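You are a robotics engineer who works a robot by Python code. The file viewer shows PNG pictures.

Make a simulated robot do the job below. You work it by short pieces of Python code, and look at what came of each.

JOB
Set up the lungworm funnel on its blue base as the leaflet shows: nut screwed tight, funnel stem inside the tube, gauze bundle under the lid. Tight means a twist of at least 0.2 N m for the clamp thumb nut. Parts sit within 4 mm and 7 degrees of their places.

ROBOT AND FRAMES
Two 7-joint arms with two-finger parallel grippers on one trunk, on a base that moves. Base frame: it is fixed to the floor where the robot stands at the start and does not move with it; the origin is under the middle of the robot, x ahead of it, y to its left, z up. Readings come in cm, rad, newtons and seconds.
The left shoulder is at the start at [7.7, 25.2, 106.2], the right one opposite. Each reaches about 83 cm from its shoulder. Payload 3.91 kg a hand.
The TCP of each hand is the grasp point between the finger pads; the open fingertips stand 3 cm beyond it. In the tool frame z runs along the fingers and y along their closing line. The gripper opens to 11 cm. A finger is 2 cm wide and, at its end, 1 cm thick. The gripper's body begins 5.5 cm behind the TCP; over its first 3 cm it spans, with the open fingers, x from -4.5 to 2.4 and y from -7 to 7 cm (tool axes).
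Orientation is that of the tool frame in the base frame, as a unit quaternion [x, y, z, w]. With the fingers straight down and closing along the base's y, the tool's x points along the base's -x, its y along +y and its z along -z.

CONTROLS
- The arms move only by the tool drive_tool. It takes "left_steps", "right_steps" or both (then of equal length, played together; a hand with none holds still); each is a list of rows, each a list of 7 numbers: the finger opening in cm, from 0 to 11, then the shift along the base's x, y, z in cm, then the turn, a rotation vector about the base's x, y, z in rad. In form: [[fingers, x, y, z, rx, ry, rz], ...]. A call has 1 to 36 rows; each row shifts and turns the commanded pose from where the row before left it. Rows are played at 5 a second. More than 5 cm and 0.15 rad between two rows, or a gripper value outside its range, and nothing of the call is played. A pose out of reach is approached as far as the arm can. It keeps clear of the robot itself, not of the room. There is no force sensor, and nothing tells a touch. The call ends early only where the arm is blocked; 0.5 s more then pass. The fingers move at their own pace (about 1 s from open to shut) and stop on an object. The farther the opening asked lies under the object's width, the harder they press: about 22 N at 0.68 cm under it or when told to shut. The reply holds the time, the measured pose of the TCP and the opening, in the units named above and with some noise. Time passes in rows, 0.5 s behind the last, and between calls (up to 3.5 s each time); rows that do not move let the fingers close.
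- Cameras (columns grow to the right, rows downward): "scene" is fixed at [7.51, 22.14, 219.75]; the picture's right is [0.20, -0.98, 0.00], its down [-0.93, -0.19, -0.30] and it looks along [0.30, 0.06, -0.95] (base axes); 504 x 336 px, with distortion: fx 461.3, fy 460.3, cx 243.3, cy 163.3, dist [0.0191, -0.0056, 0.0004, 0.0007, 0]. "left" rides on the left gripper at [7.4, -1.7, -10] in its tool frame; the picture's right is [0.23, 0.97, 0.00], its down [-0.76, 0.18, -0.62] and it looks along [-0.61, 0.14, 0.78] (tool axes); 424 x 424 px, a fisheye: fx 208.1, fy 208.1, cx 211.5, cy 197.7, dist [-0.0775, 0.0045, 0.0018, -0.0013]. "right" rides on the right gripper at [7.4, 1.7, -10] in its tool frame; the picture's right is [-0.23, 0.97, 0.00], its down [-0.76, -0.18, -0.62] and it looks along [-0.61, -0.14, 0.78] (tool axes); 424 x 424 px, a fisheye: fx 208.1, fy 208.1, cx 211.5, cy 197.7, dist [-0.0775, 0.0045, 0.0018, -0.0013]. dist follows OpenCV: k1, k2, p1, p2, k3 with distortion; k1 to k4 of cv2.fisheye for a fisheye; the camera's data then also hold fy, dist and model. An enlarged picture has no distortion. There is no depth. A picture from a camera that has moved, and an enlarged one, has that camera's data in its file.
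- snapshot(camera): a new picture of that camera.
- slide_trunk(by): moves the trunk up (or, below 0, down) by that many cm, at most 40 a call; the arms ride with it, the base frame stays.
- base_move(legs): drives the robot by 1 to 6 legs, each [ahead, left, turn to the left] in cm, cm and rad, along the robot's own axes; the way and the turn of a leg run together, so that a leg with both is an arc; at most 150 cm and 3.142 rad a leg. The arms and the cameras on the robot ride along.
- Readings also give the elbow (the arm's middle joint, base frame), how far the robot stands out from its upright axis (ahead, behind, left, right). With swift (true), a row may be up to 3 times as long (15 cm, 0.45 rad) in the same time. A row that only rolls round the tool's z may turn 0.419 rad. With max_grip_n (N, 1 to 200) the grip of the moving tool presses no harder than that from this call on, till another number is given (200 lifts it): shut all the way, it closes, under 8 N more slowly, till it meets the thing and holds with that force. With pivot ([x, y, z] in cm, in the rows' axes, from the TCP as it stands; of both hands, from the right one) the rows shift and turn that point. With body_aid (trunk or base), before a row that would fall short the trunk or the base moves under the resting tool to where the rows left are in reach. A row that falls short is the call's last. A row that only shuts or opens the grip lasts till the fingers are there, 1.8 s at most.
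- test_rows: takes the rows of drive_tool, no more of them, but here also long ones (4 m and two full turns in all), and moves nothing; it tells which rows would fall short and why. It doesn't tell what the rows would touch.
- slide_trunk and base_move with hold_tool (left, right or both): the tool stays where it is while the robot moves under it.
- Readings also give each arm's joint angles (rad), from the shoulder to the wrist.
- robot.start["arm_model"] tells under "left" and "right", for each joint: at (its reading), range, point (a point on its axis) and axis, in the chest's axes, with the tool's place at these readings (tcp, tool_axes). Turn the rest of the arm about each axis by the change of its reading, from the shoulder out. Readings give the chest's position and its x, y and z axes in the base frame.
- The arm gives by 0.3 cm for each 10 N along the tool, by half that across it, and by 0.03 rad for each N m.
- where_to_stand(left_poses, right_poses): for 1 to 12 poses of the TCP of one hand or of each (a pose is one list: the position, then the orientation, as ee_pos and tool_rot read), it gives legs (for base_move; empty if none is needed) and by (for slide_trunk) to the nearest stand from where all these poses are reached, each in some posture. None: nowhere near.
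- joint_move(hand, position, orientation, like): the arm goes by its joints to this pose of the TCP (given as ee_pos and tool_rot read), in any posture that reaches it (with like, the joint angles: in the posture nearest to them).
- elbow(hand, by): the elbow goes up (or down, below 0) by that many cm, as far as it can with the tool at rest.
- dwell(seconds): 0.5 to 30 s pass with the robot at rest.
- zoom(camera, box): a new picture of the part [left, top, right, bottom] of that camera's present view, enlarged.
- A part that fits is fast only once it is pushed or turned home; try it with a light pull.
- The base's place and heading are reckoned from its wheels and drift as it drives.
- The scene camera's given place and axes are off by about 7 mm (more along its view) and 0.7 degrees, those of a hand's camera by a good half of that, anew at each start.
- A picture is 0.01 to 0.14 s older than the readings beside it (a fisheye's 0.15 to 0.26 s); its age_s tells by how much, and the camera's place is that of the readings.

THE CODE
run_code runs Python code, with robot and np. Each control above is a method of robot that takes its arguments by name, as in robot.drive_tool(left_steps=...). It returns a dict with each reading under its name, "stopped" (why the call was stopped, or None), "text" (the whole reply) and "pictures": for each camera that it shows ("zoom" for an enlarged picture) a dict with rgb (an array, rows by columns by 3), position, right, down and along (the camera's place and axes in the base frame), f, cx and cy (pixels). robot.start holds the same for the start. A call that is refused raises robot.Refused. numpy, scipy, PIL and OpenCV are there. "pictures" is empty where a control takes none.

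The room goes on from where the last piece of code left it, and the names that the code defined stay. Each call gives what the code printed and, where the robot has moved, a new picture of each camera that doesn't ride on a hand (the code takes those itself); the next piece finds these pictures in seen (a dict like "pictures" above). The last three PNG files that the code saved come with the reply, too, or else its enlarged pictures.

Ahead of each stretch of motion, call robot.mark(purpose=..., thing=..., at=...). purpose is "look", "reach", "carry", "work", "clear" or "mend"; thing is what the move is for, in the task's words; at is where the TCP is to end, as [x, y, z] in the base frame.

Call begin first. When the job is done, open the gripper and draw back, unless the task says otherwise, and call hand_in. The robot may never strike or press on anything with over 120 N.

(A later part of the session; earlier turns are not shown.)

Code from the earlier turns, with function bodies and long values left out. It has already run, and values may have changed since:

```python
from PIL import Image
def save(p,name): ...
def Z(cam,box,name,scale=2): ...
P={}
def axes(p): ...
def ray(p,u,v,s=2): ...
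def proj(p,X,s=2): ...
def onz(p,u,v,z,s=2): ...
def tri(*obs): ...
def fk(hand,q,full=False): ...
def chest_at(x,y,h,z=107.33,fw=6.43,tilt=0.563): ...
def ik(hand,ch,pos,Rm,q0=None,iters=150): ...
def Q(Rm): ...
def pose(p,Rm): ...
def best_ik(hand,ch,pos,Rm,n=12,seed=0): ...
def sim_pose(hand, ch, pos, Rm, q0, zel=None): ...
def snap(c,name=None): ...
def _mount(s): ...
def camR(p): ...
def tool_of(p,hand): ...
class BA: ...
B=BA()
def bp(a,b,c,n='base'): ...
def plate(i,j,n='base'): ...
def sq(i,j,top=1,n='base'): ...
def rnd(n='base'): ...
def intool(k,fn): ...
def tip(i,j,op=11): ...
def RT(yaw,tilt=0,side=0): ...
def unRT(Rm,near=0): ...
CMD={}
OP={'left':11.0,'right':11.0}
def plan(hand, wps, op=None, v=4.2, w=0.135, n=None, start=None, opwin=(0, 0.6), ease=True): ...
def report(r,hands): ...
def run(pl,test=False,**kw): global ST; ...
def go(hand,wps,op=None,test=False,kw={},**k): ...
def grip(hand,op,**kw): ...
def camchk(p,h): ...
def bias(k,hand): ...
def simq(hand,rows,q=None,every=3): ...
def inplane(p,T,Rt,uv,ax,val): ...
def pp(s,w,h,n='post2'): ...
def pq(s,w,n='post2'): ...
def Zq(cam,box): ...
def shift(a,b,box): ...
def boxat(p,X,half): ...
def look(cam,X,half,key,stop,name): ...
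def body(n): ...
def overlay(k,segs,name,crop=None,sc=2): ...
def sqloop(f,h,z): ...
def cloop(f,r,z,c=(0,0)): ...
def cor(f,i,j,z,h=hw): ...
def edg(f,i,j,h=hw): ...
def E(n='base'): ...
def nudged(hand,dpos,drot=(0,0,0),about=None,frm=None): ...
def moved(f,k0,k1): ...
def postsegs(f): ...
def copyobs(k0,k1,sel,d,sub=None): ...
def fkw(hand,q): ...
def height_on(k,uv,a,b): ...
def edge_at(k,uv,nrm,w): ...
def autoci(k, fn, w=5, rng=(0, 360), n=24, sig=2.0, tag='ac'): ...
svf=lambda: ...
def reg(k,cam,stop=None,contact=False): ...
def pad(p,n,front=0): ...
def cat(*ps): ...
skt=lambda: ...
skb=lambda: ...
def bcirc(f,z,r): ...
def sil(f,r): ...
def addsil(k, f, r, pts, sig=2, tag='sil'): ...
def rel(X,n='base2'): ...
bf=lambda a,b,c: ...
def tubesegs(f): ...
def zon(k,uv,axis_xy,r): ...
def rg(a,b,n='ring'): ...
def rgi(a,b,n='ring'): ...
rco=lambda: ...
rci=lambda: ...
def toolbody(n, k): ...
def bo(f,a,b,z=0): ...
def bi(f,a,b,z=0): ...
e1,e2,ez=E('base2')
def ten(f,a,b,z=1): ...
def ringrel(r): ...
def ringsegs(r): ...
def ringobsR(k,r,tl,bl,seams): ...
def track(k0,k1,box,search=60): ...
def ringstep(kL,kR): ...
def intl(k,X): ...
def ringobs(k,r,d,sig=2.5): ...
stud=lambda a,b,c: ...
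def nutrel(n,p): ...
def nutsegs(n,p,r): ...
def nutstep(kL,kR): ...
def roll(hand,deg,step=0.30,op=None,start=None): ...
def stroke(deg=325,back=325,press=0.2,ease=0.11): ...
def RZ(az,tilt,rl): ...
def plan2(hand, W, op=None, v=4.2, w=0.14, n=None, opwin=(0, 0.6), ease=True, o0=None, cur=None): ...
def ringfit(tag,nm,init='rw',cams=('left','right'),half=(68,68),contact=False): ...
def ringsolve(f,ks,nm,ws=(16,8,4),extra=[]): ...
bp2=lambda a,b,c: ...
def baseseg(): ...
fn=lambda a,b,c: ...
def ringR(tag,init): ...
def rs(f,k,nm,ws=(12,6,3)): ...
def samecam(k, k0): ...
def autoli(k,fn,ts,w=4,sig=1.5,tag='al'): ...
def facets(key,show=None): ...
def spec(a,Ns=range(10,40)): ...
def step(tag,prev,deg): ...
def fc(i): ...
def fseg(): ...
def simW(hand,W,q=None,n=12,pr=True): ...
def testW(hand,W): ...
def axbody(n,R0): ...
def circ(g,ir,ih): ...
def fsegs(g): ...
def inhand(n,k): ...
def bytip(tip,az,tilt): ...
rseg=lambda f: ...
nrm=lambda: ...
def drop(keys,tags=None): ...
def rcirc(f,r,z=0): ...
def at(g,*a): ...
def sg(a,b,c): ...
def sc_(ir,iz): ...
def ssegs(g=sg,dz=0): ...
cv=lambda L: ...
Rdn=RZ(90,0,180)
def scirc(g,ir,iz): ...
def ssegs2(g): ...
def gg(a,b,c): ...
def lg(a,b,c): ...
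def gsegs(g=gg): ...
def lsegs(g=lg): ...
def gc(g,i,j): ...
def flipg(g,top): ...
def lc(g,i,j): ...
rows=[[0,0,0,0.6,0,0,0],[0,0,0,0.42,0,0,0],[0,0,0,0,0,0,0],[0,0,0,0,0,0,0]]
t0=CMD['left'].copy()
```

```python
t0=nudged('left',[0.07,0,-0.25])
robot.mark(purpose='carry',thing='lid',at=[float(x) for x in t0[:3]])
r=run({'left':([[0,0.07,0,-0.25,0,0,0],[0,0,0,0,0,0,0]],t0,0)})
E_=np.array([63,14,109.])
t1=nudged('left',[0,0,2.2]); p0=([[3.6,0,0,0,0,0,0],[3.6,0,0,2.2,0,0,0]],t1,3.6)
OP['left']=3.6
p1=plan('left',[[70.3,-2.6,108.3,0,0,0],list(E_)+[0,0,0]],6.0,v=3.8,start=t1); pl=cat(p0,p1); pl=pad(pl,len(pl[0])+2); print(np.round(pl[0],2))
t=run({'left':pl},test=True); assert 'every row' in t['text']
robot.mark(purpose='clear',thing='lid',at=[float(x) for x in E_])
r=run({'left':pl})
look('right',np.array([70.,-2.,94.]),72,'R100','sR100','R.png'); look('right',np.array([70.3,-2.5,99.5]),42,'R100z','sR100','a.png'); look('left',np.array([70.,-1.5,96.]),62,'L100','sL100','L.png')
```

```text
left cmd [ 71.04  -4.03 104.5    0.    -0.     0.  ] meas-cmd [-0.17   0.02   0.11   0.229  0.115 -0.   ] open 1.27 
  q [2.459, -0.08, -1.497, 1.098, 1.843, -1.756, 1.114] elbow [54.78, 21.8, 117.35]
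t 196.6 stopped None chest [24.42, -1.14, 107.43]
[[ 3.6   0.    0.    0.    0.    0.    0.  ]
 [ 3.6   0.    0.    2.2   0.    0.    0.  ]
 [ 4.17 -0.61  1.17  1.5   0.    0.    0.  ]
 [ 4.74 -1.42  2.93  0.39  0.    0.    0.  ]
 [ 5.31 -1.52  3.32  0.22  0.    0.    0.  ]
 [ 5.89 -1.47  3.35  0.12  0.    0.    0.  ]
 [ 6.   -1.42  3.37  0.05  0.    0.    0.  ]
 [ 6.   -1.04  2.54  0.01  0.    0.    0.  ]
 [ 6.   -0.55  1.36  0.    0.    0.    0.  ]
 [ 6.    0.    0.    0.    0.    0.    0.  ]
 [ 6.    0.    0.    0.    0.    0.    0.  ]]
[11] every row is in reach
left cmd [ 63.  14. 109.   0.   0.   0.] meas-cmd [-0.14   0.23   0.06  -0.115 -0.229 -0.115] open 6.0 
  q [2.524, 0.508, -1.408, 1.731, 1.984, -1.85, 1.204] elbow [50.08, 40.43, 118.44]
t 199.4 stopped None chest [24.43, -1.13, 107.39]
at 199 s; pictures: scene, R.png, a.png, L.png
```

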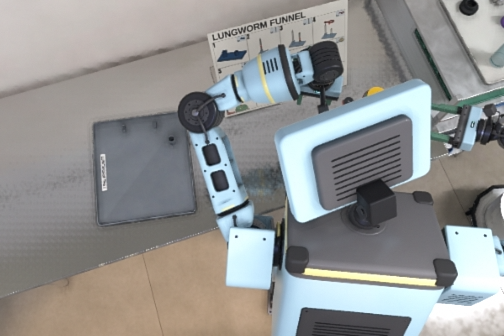

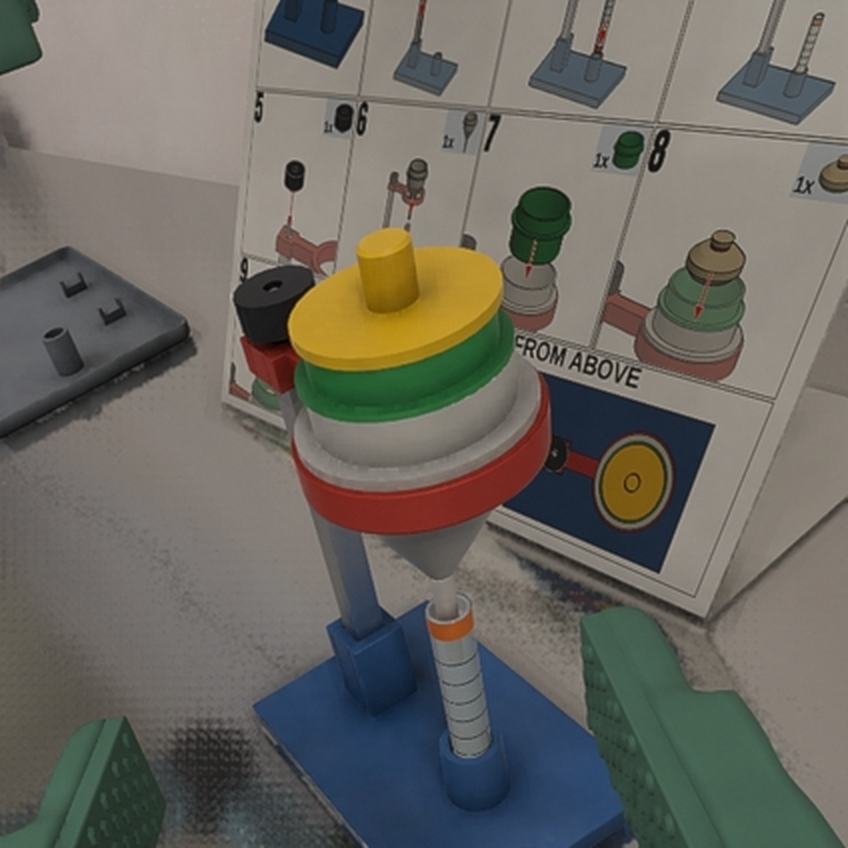

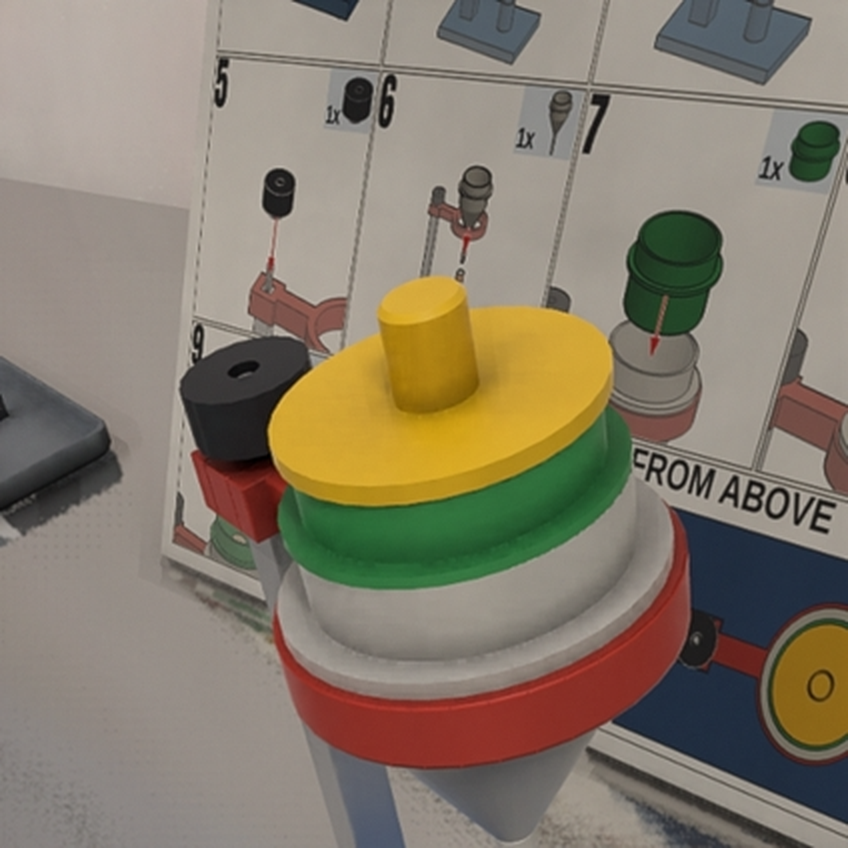

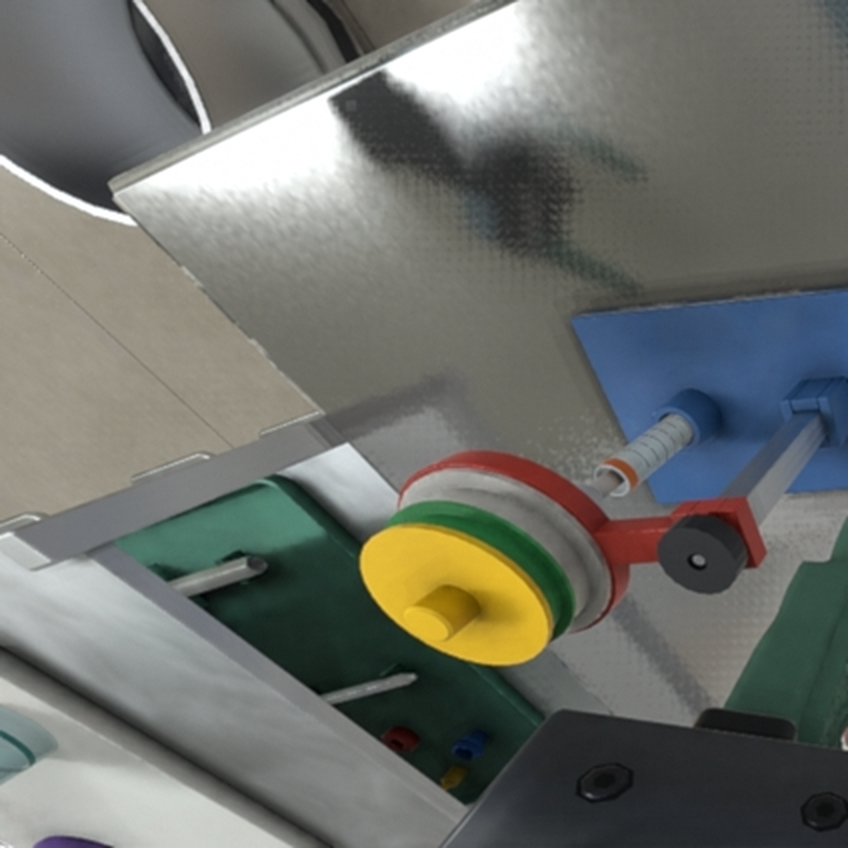

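```python
look('left',np.array([70.,-1.,92.]),52,'L100b','sL100','t.png')
w_,a_,b_=B['bdim'][:3]
B.par['sL100'][2][:]=[.15]*3+[.002]*3; B.par['sR100'][2][:]=[.15]*3+[.002]*3
B.pt('L100',at(bp2,-w_,b_,0),(572,317),1.5,'c'); B.pt('R100',at(bp2,-w_,a_,0),(253,707),1.5,'c'); B.pt('R100',at(bp2,w_,a_,0),(425,601),2,'c')
B.add('lu',[70.83,-3.88,102.95,0,0],[.3,.3,.2,.03,.03]); lu=flipg(axbody('lu',Rdn),lambda:B['ld'][1])
B.add('rwE',B['rw76'].copy(),[.2,.2,.15,.02,.02,.05]); fE=body('rwE'); B.add('ttE',bp2(0,-8.03,10.1),[.2,.2,.15]); B.add('nE',[68.42,3.86,100.05],[.3,.3,.2])
fr=['sL100','sR100','lu','rwE','ttE','nE']; B.solve(['sL100','sR100'])
ln=lambda p,q:(lambda:(bp2(*p),bp2(*q)))
for w in(8,5,3):
    autoli('L100',ln((-w_,b_,0),(w_,b_,0)),np.linspace(0.05,0.55,6),w,tag='e1'); autoli('R100',ln((-w_,a_,0),(w_,a_,0)),[0.05,0.15,0.25,0.35],w,tag='e1'); autoli('R100',ln((w_,a_,0),(w_,b_,0)),[0.4,0.5,0.6,0.7],w,tag='e2')
    autoci('L100',lc(lu,3,2),w,(60,200),n=36,tag='d'); autoci('R100z',lc(lu,3,2),w,(170,240),n=48,tag='d'); autoci('R100z',lc(lu,3,2),w,(290,345),n=48,tag='d3'); autoci('R100z',lc(lu,3,4),w,(20,160),n=36,tag='d2')
    autoci('R100z',rcirc(fE,3.695,-1.156),w,(20,150),n=36,tag='rb'); autoci('L100',rcirc(fE,3.695,-1.156),w,(240,350),n=36,tag='rb')
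    autoci('R100',lambda:(B['ttE'],ez,0.8),min(w,4),(0,180),n=24,tag='t'); autoci('L100',lambda:(B['ttE'],ez,0.8),min(w,4),(-60,90),n=24,tag='t')
    autoci('L100',lambda:(B['nE'],ez,1.35),w,(90,230),n=30,tag='n'); autoci('R100z',lambda:(B['nE'],ez,1.35),w,(190,330),n=30,tag='n')
    B.solve(fr,show=5)
print('lid underside',rel(lu(0,0,B['ld'][4])).round(2),'tilt',np.degrees(np.hypot(*B['lu'][3:])).round(1))
print('ring centre',rel(fE(8.038,0,0)).round(2),'tilt',np.degrees(np.hypot(*B['rwE'][3:5])).round(1)); print('tube top',rel(B['ttE']).round(2),'nut top',rel(B['nE']).round(2))
sg_=baseseg()[:2]+lsegs(lu)[:4]+[(cloop(fE,3.695,-1.156,(8.038,0)),'yellow'),(cloop(lambda a,b,c:B['ttE']+[a,b,c],0.8,0),'cyan'),(cloop(lambda a,b,c:B['nE']+[a,b,c],1.35,0),'cyan')]
overlay('L100',sg_,'L.png'); overlay('R100',sg_,'R.png')
s=snap('scene'); im=Image.new('RGB',(1008,1344)); im.paste(Image.fromarray(P['S0']['rgb'].astype(np.uint8)).resize((1008,672),Image.LANCZOS),(0,0)); im.paste(Image.fromarray(s['rgb'].astype(np.uint8)).resize((1008,672),Image.LANCZOS),(0,672)); im.save('c.png')
```

```text
rms 0.47 6
rms 0.39 82
rms 0.4 116
rms 0.33 120
lid underside [ 0.1  -7.89 19.89] tilt 0.9
ring centre [ 0.1  -8.17 17.04] tilt 0.3
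tube top [ 0.04 -7.98  9.98] nut top [ 0.05 -0.1  18.74]
at 199 s; pictures: L.png, R.png, c.png
```

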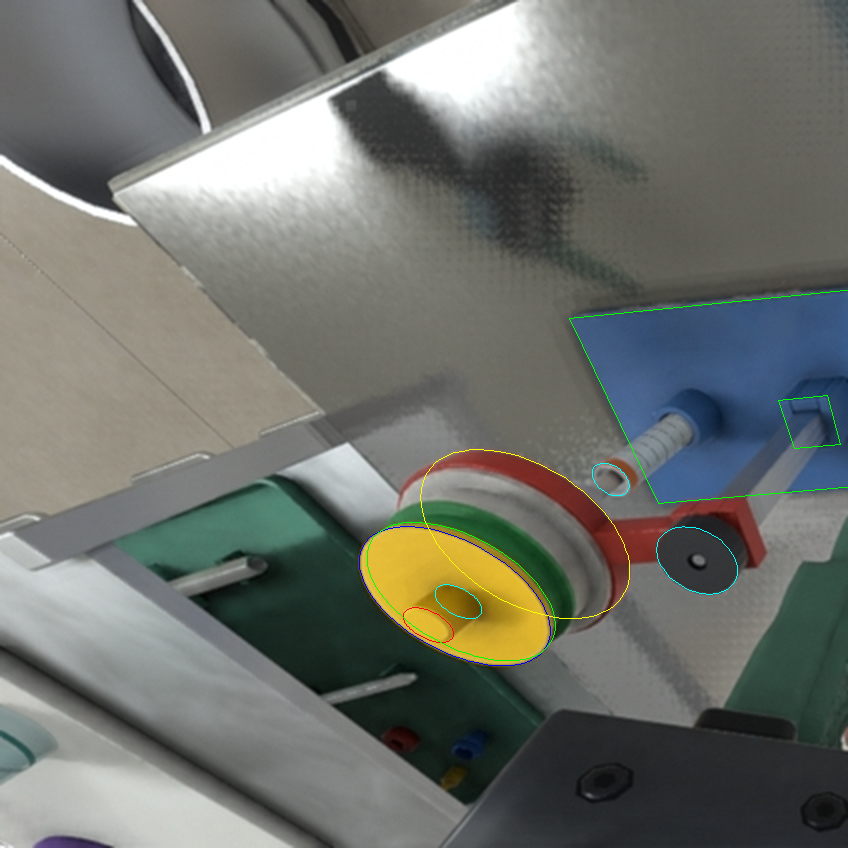

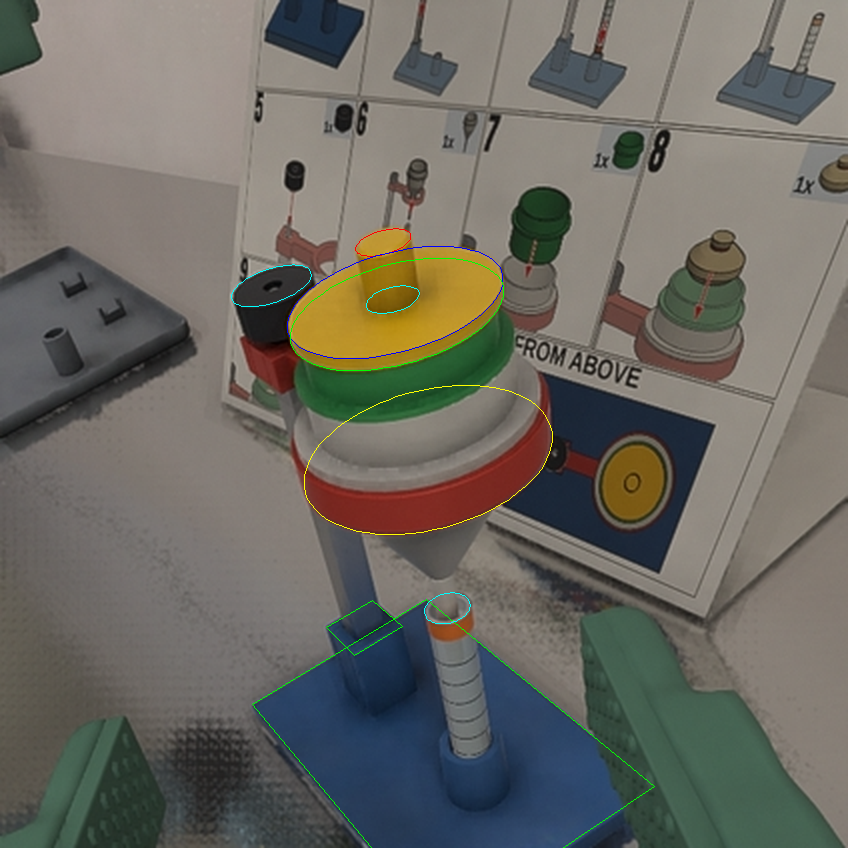

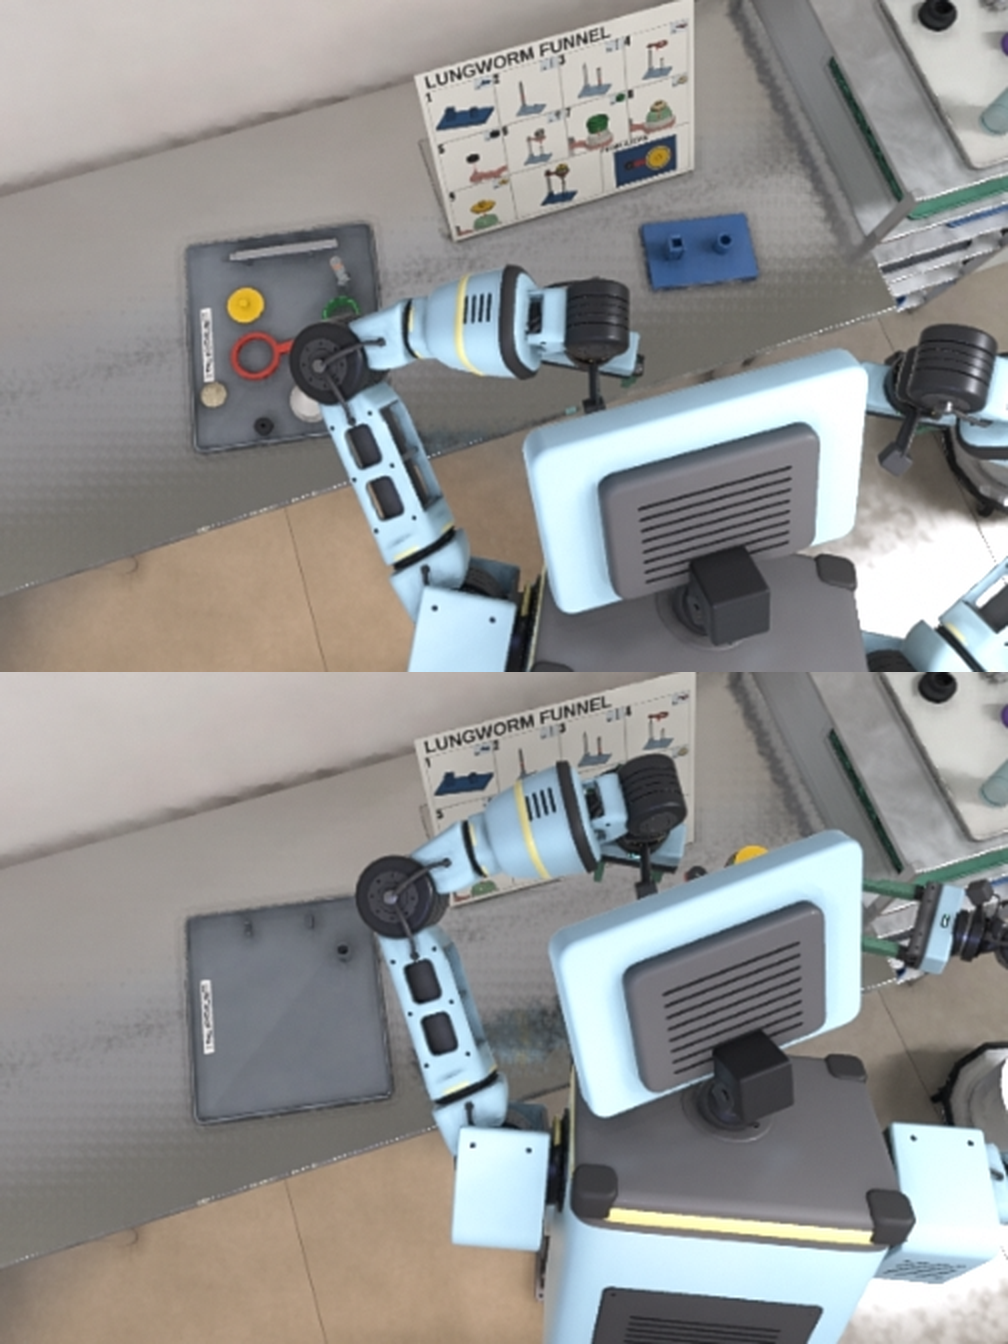

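```python
P['R101z']=Z('right',P['R94z']['box'],'t.png'); P['R101']=Z('right',P['R83']['box'],'t.png')
im=Image.new('RGB',(1400,700))
for i,k in enumerate(('R95z','R101z')):
    x=Image.fromarray(P[k]['rgb'].astype(np.uint8)).crop((45,220,135,310)).point(lambda v:min(255,255*(v/110)**0.8)); im.paste(x.resize((700,700),Image.LANCZOS),(700*i,0))
im.save('c.png'); print(track('R95z','R101z',(100,450,200,690),16),track('R95z','R101z',(620,280,780,420),16),track('R95z','R101z',(600,640,720,830),16))
```

```text
(array([ 0.569, -0.383], dtype=float32), 0.99) (array([-0.048,  0.029], dtype=float32), 1.0) (array([ 0.107, -0.847], dtype=float32), 0.97)
at 199 s; pictures: t.png, c.png
```

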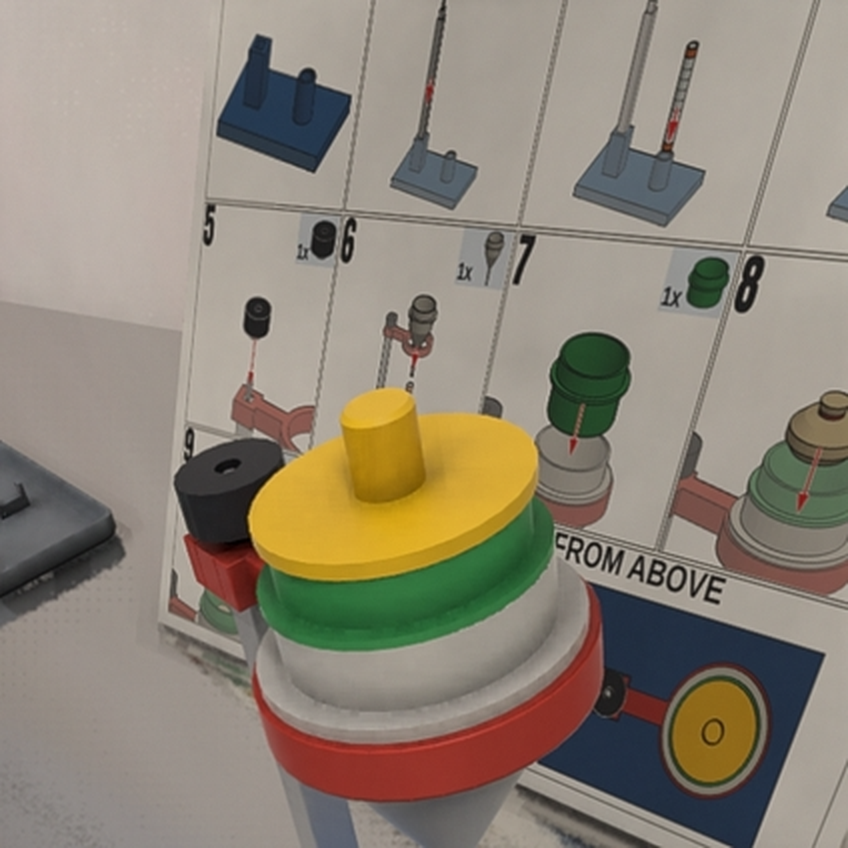

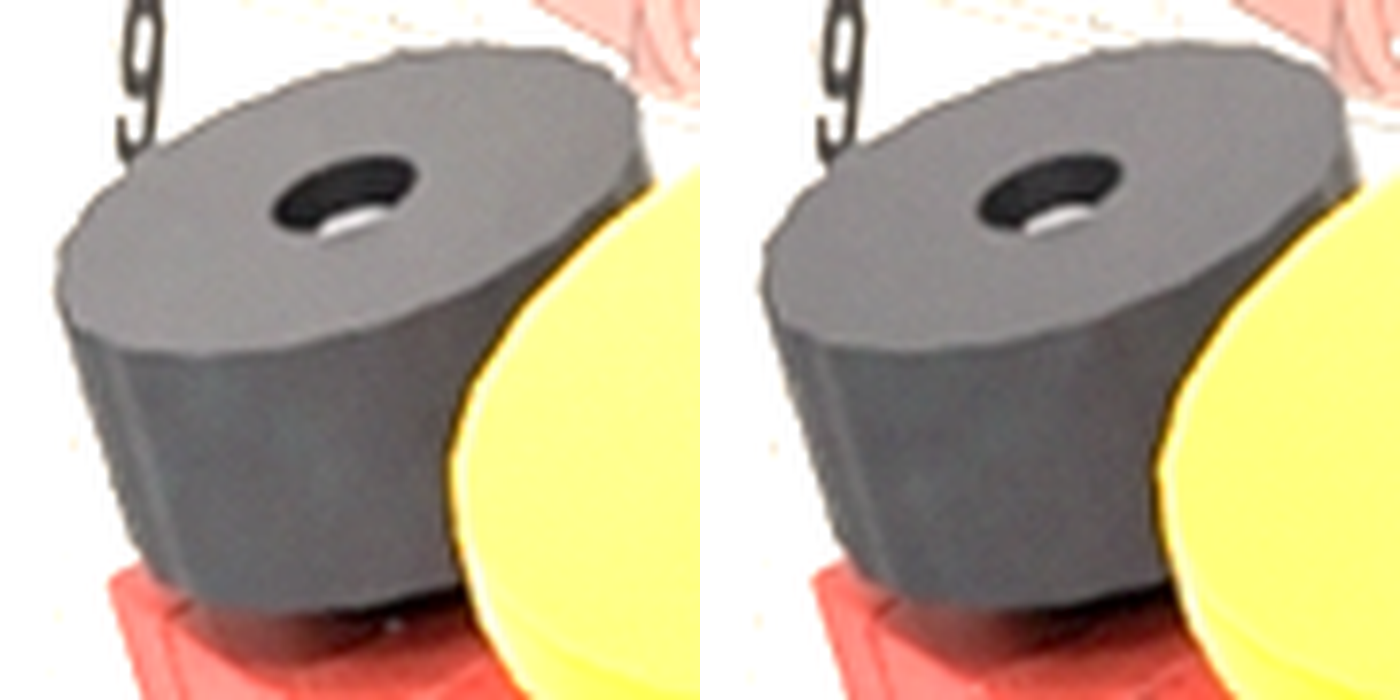

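Request:
hand_in()

```text
Handed in.
```

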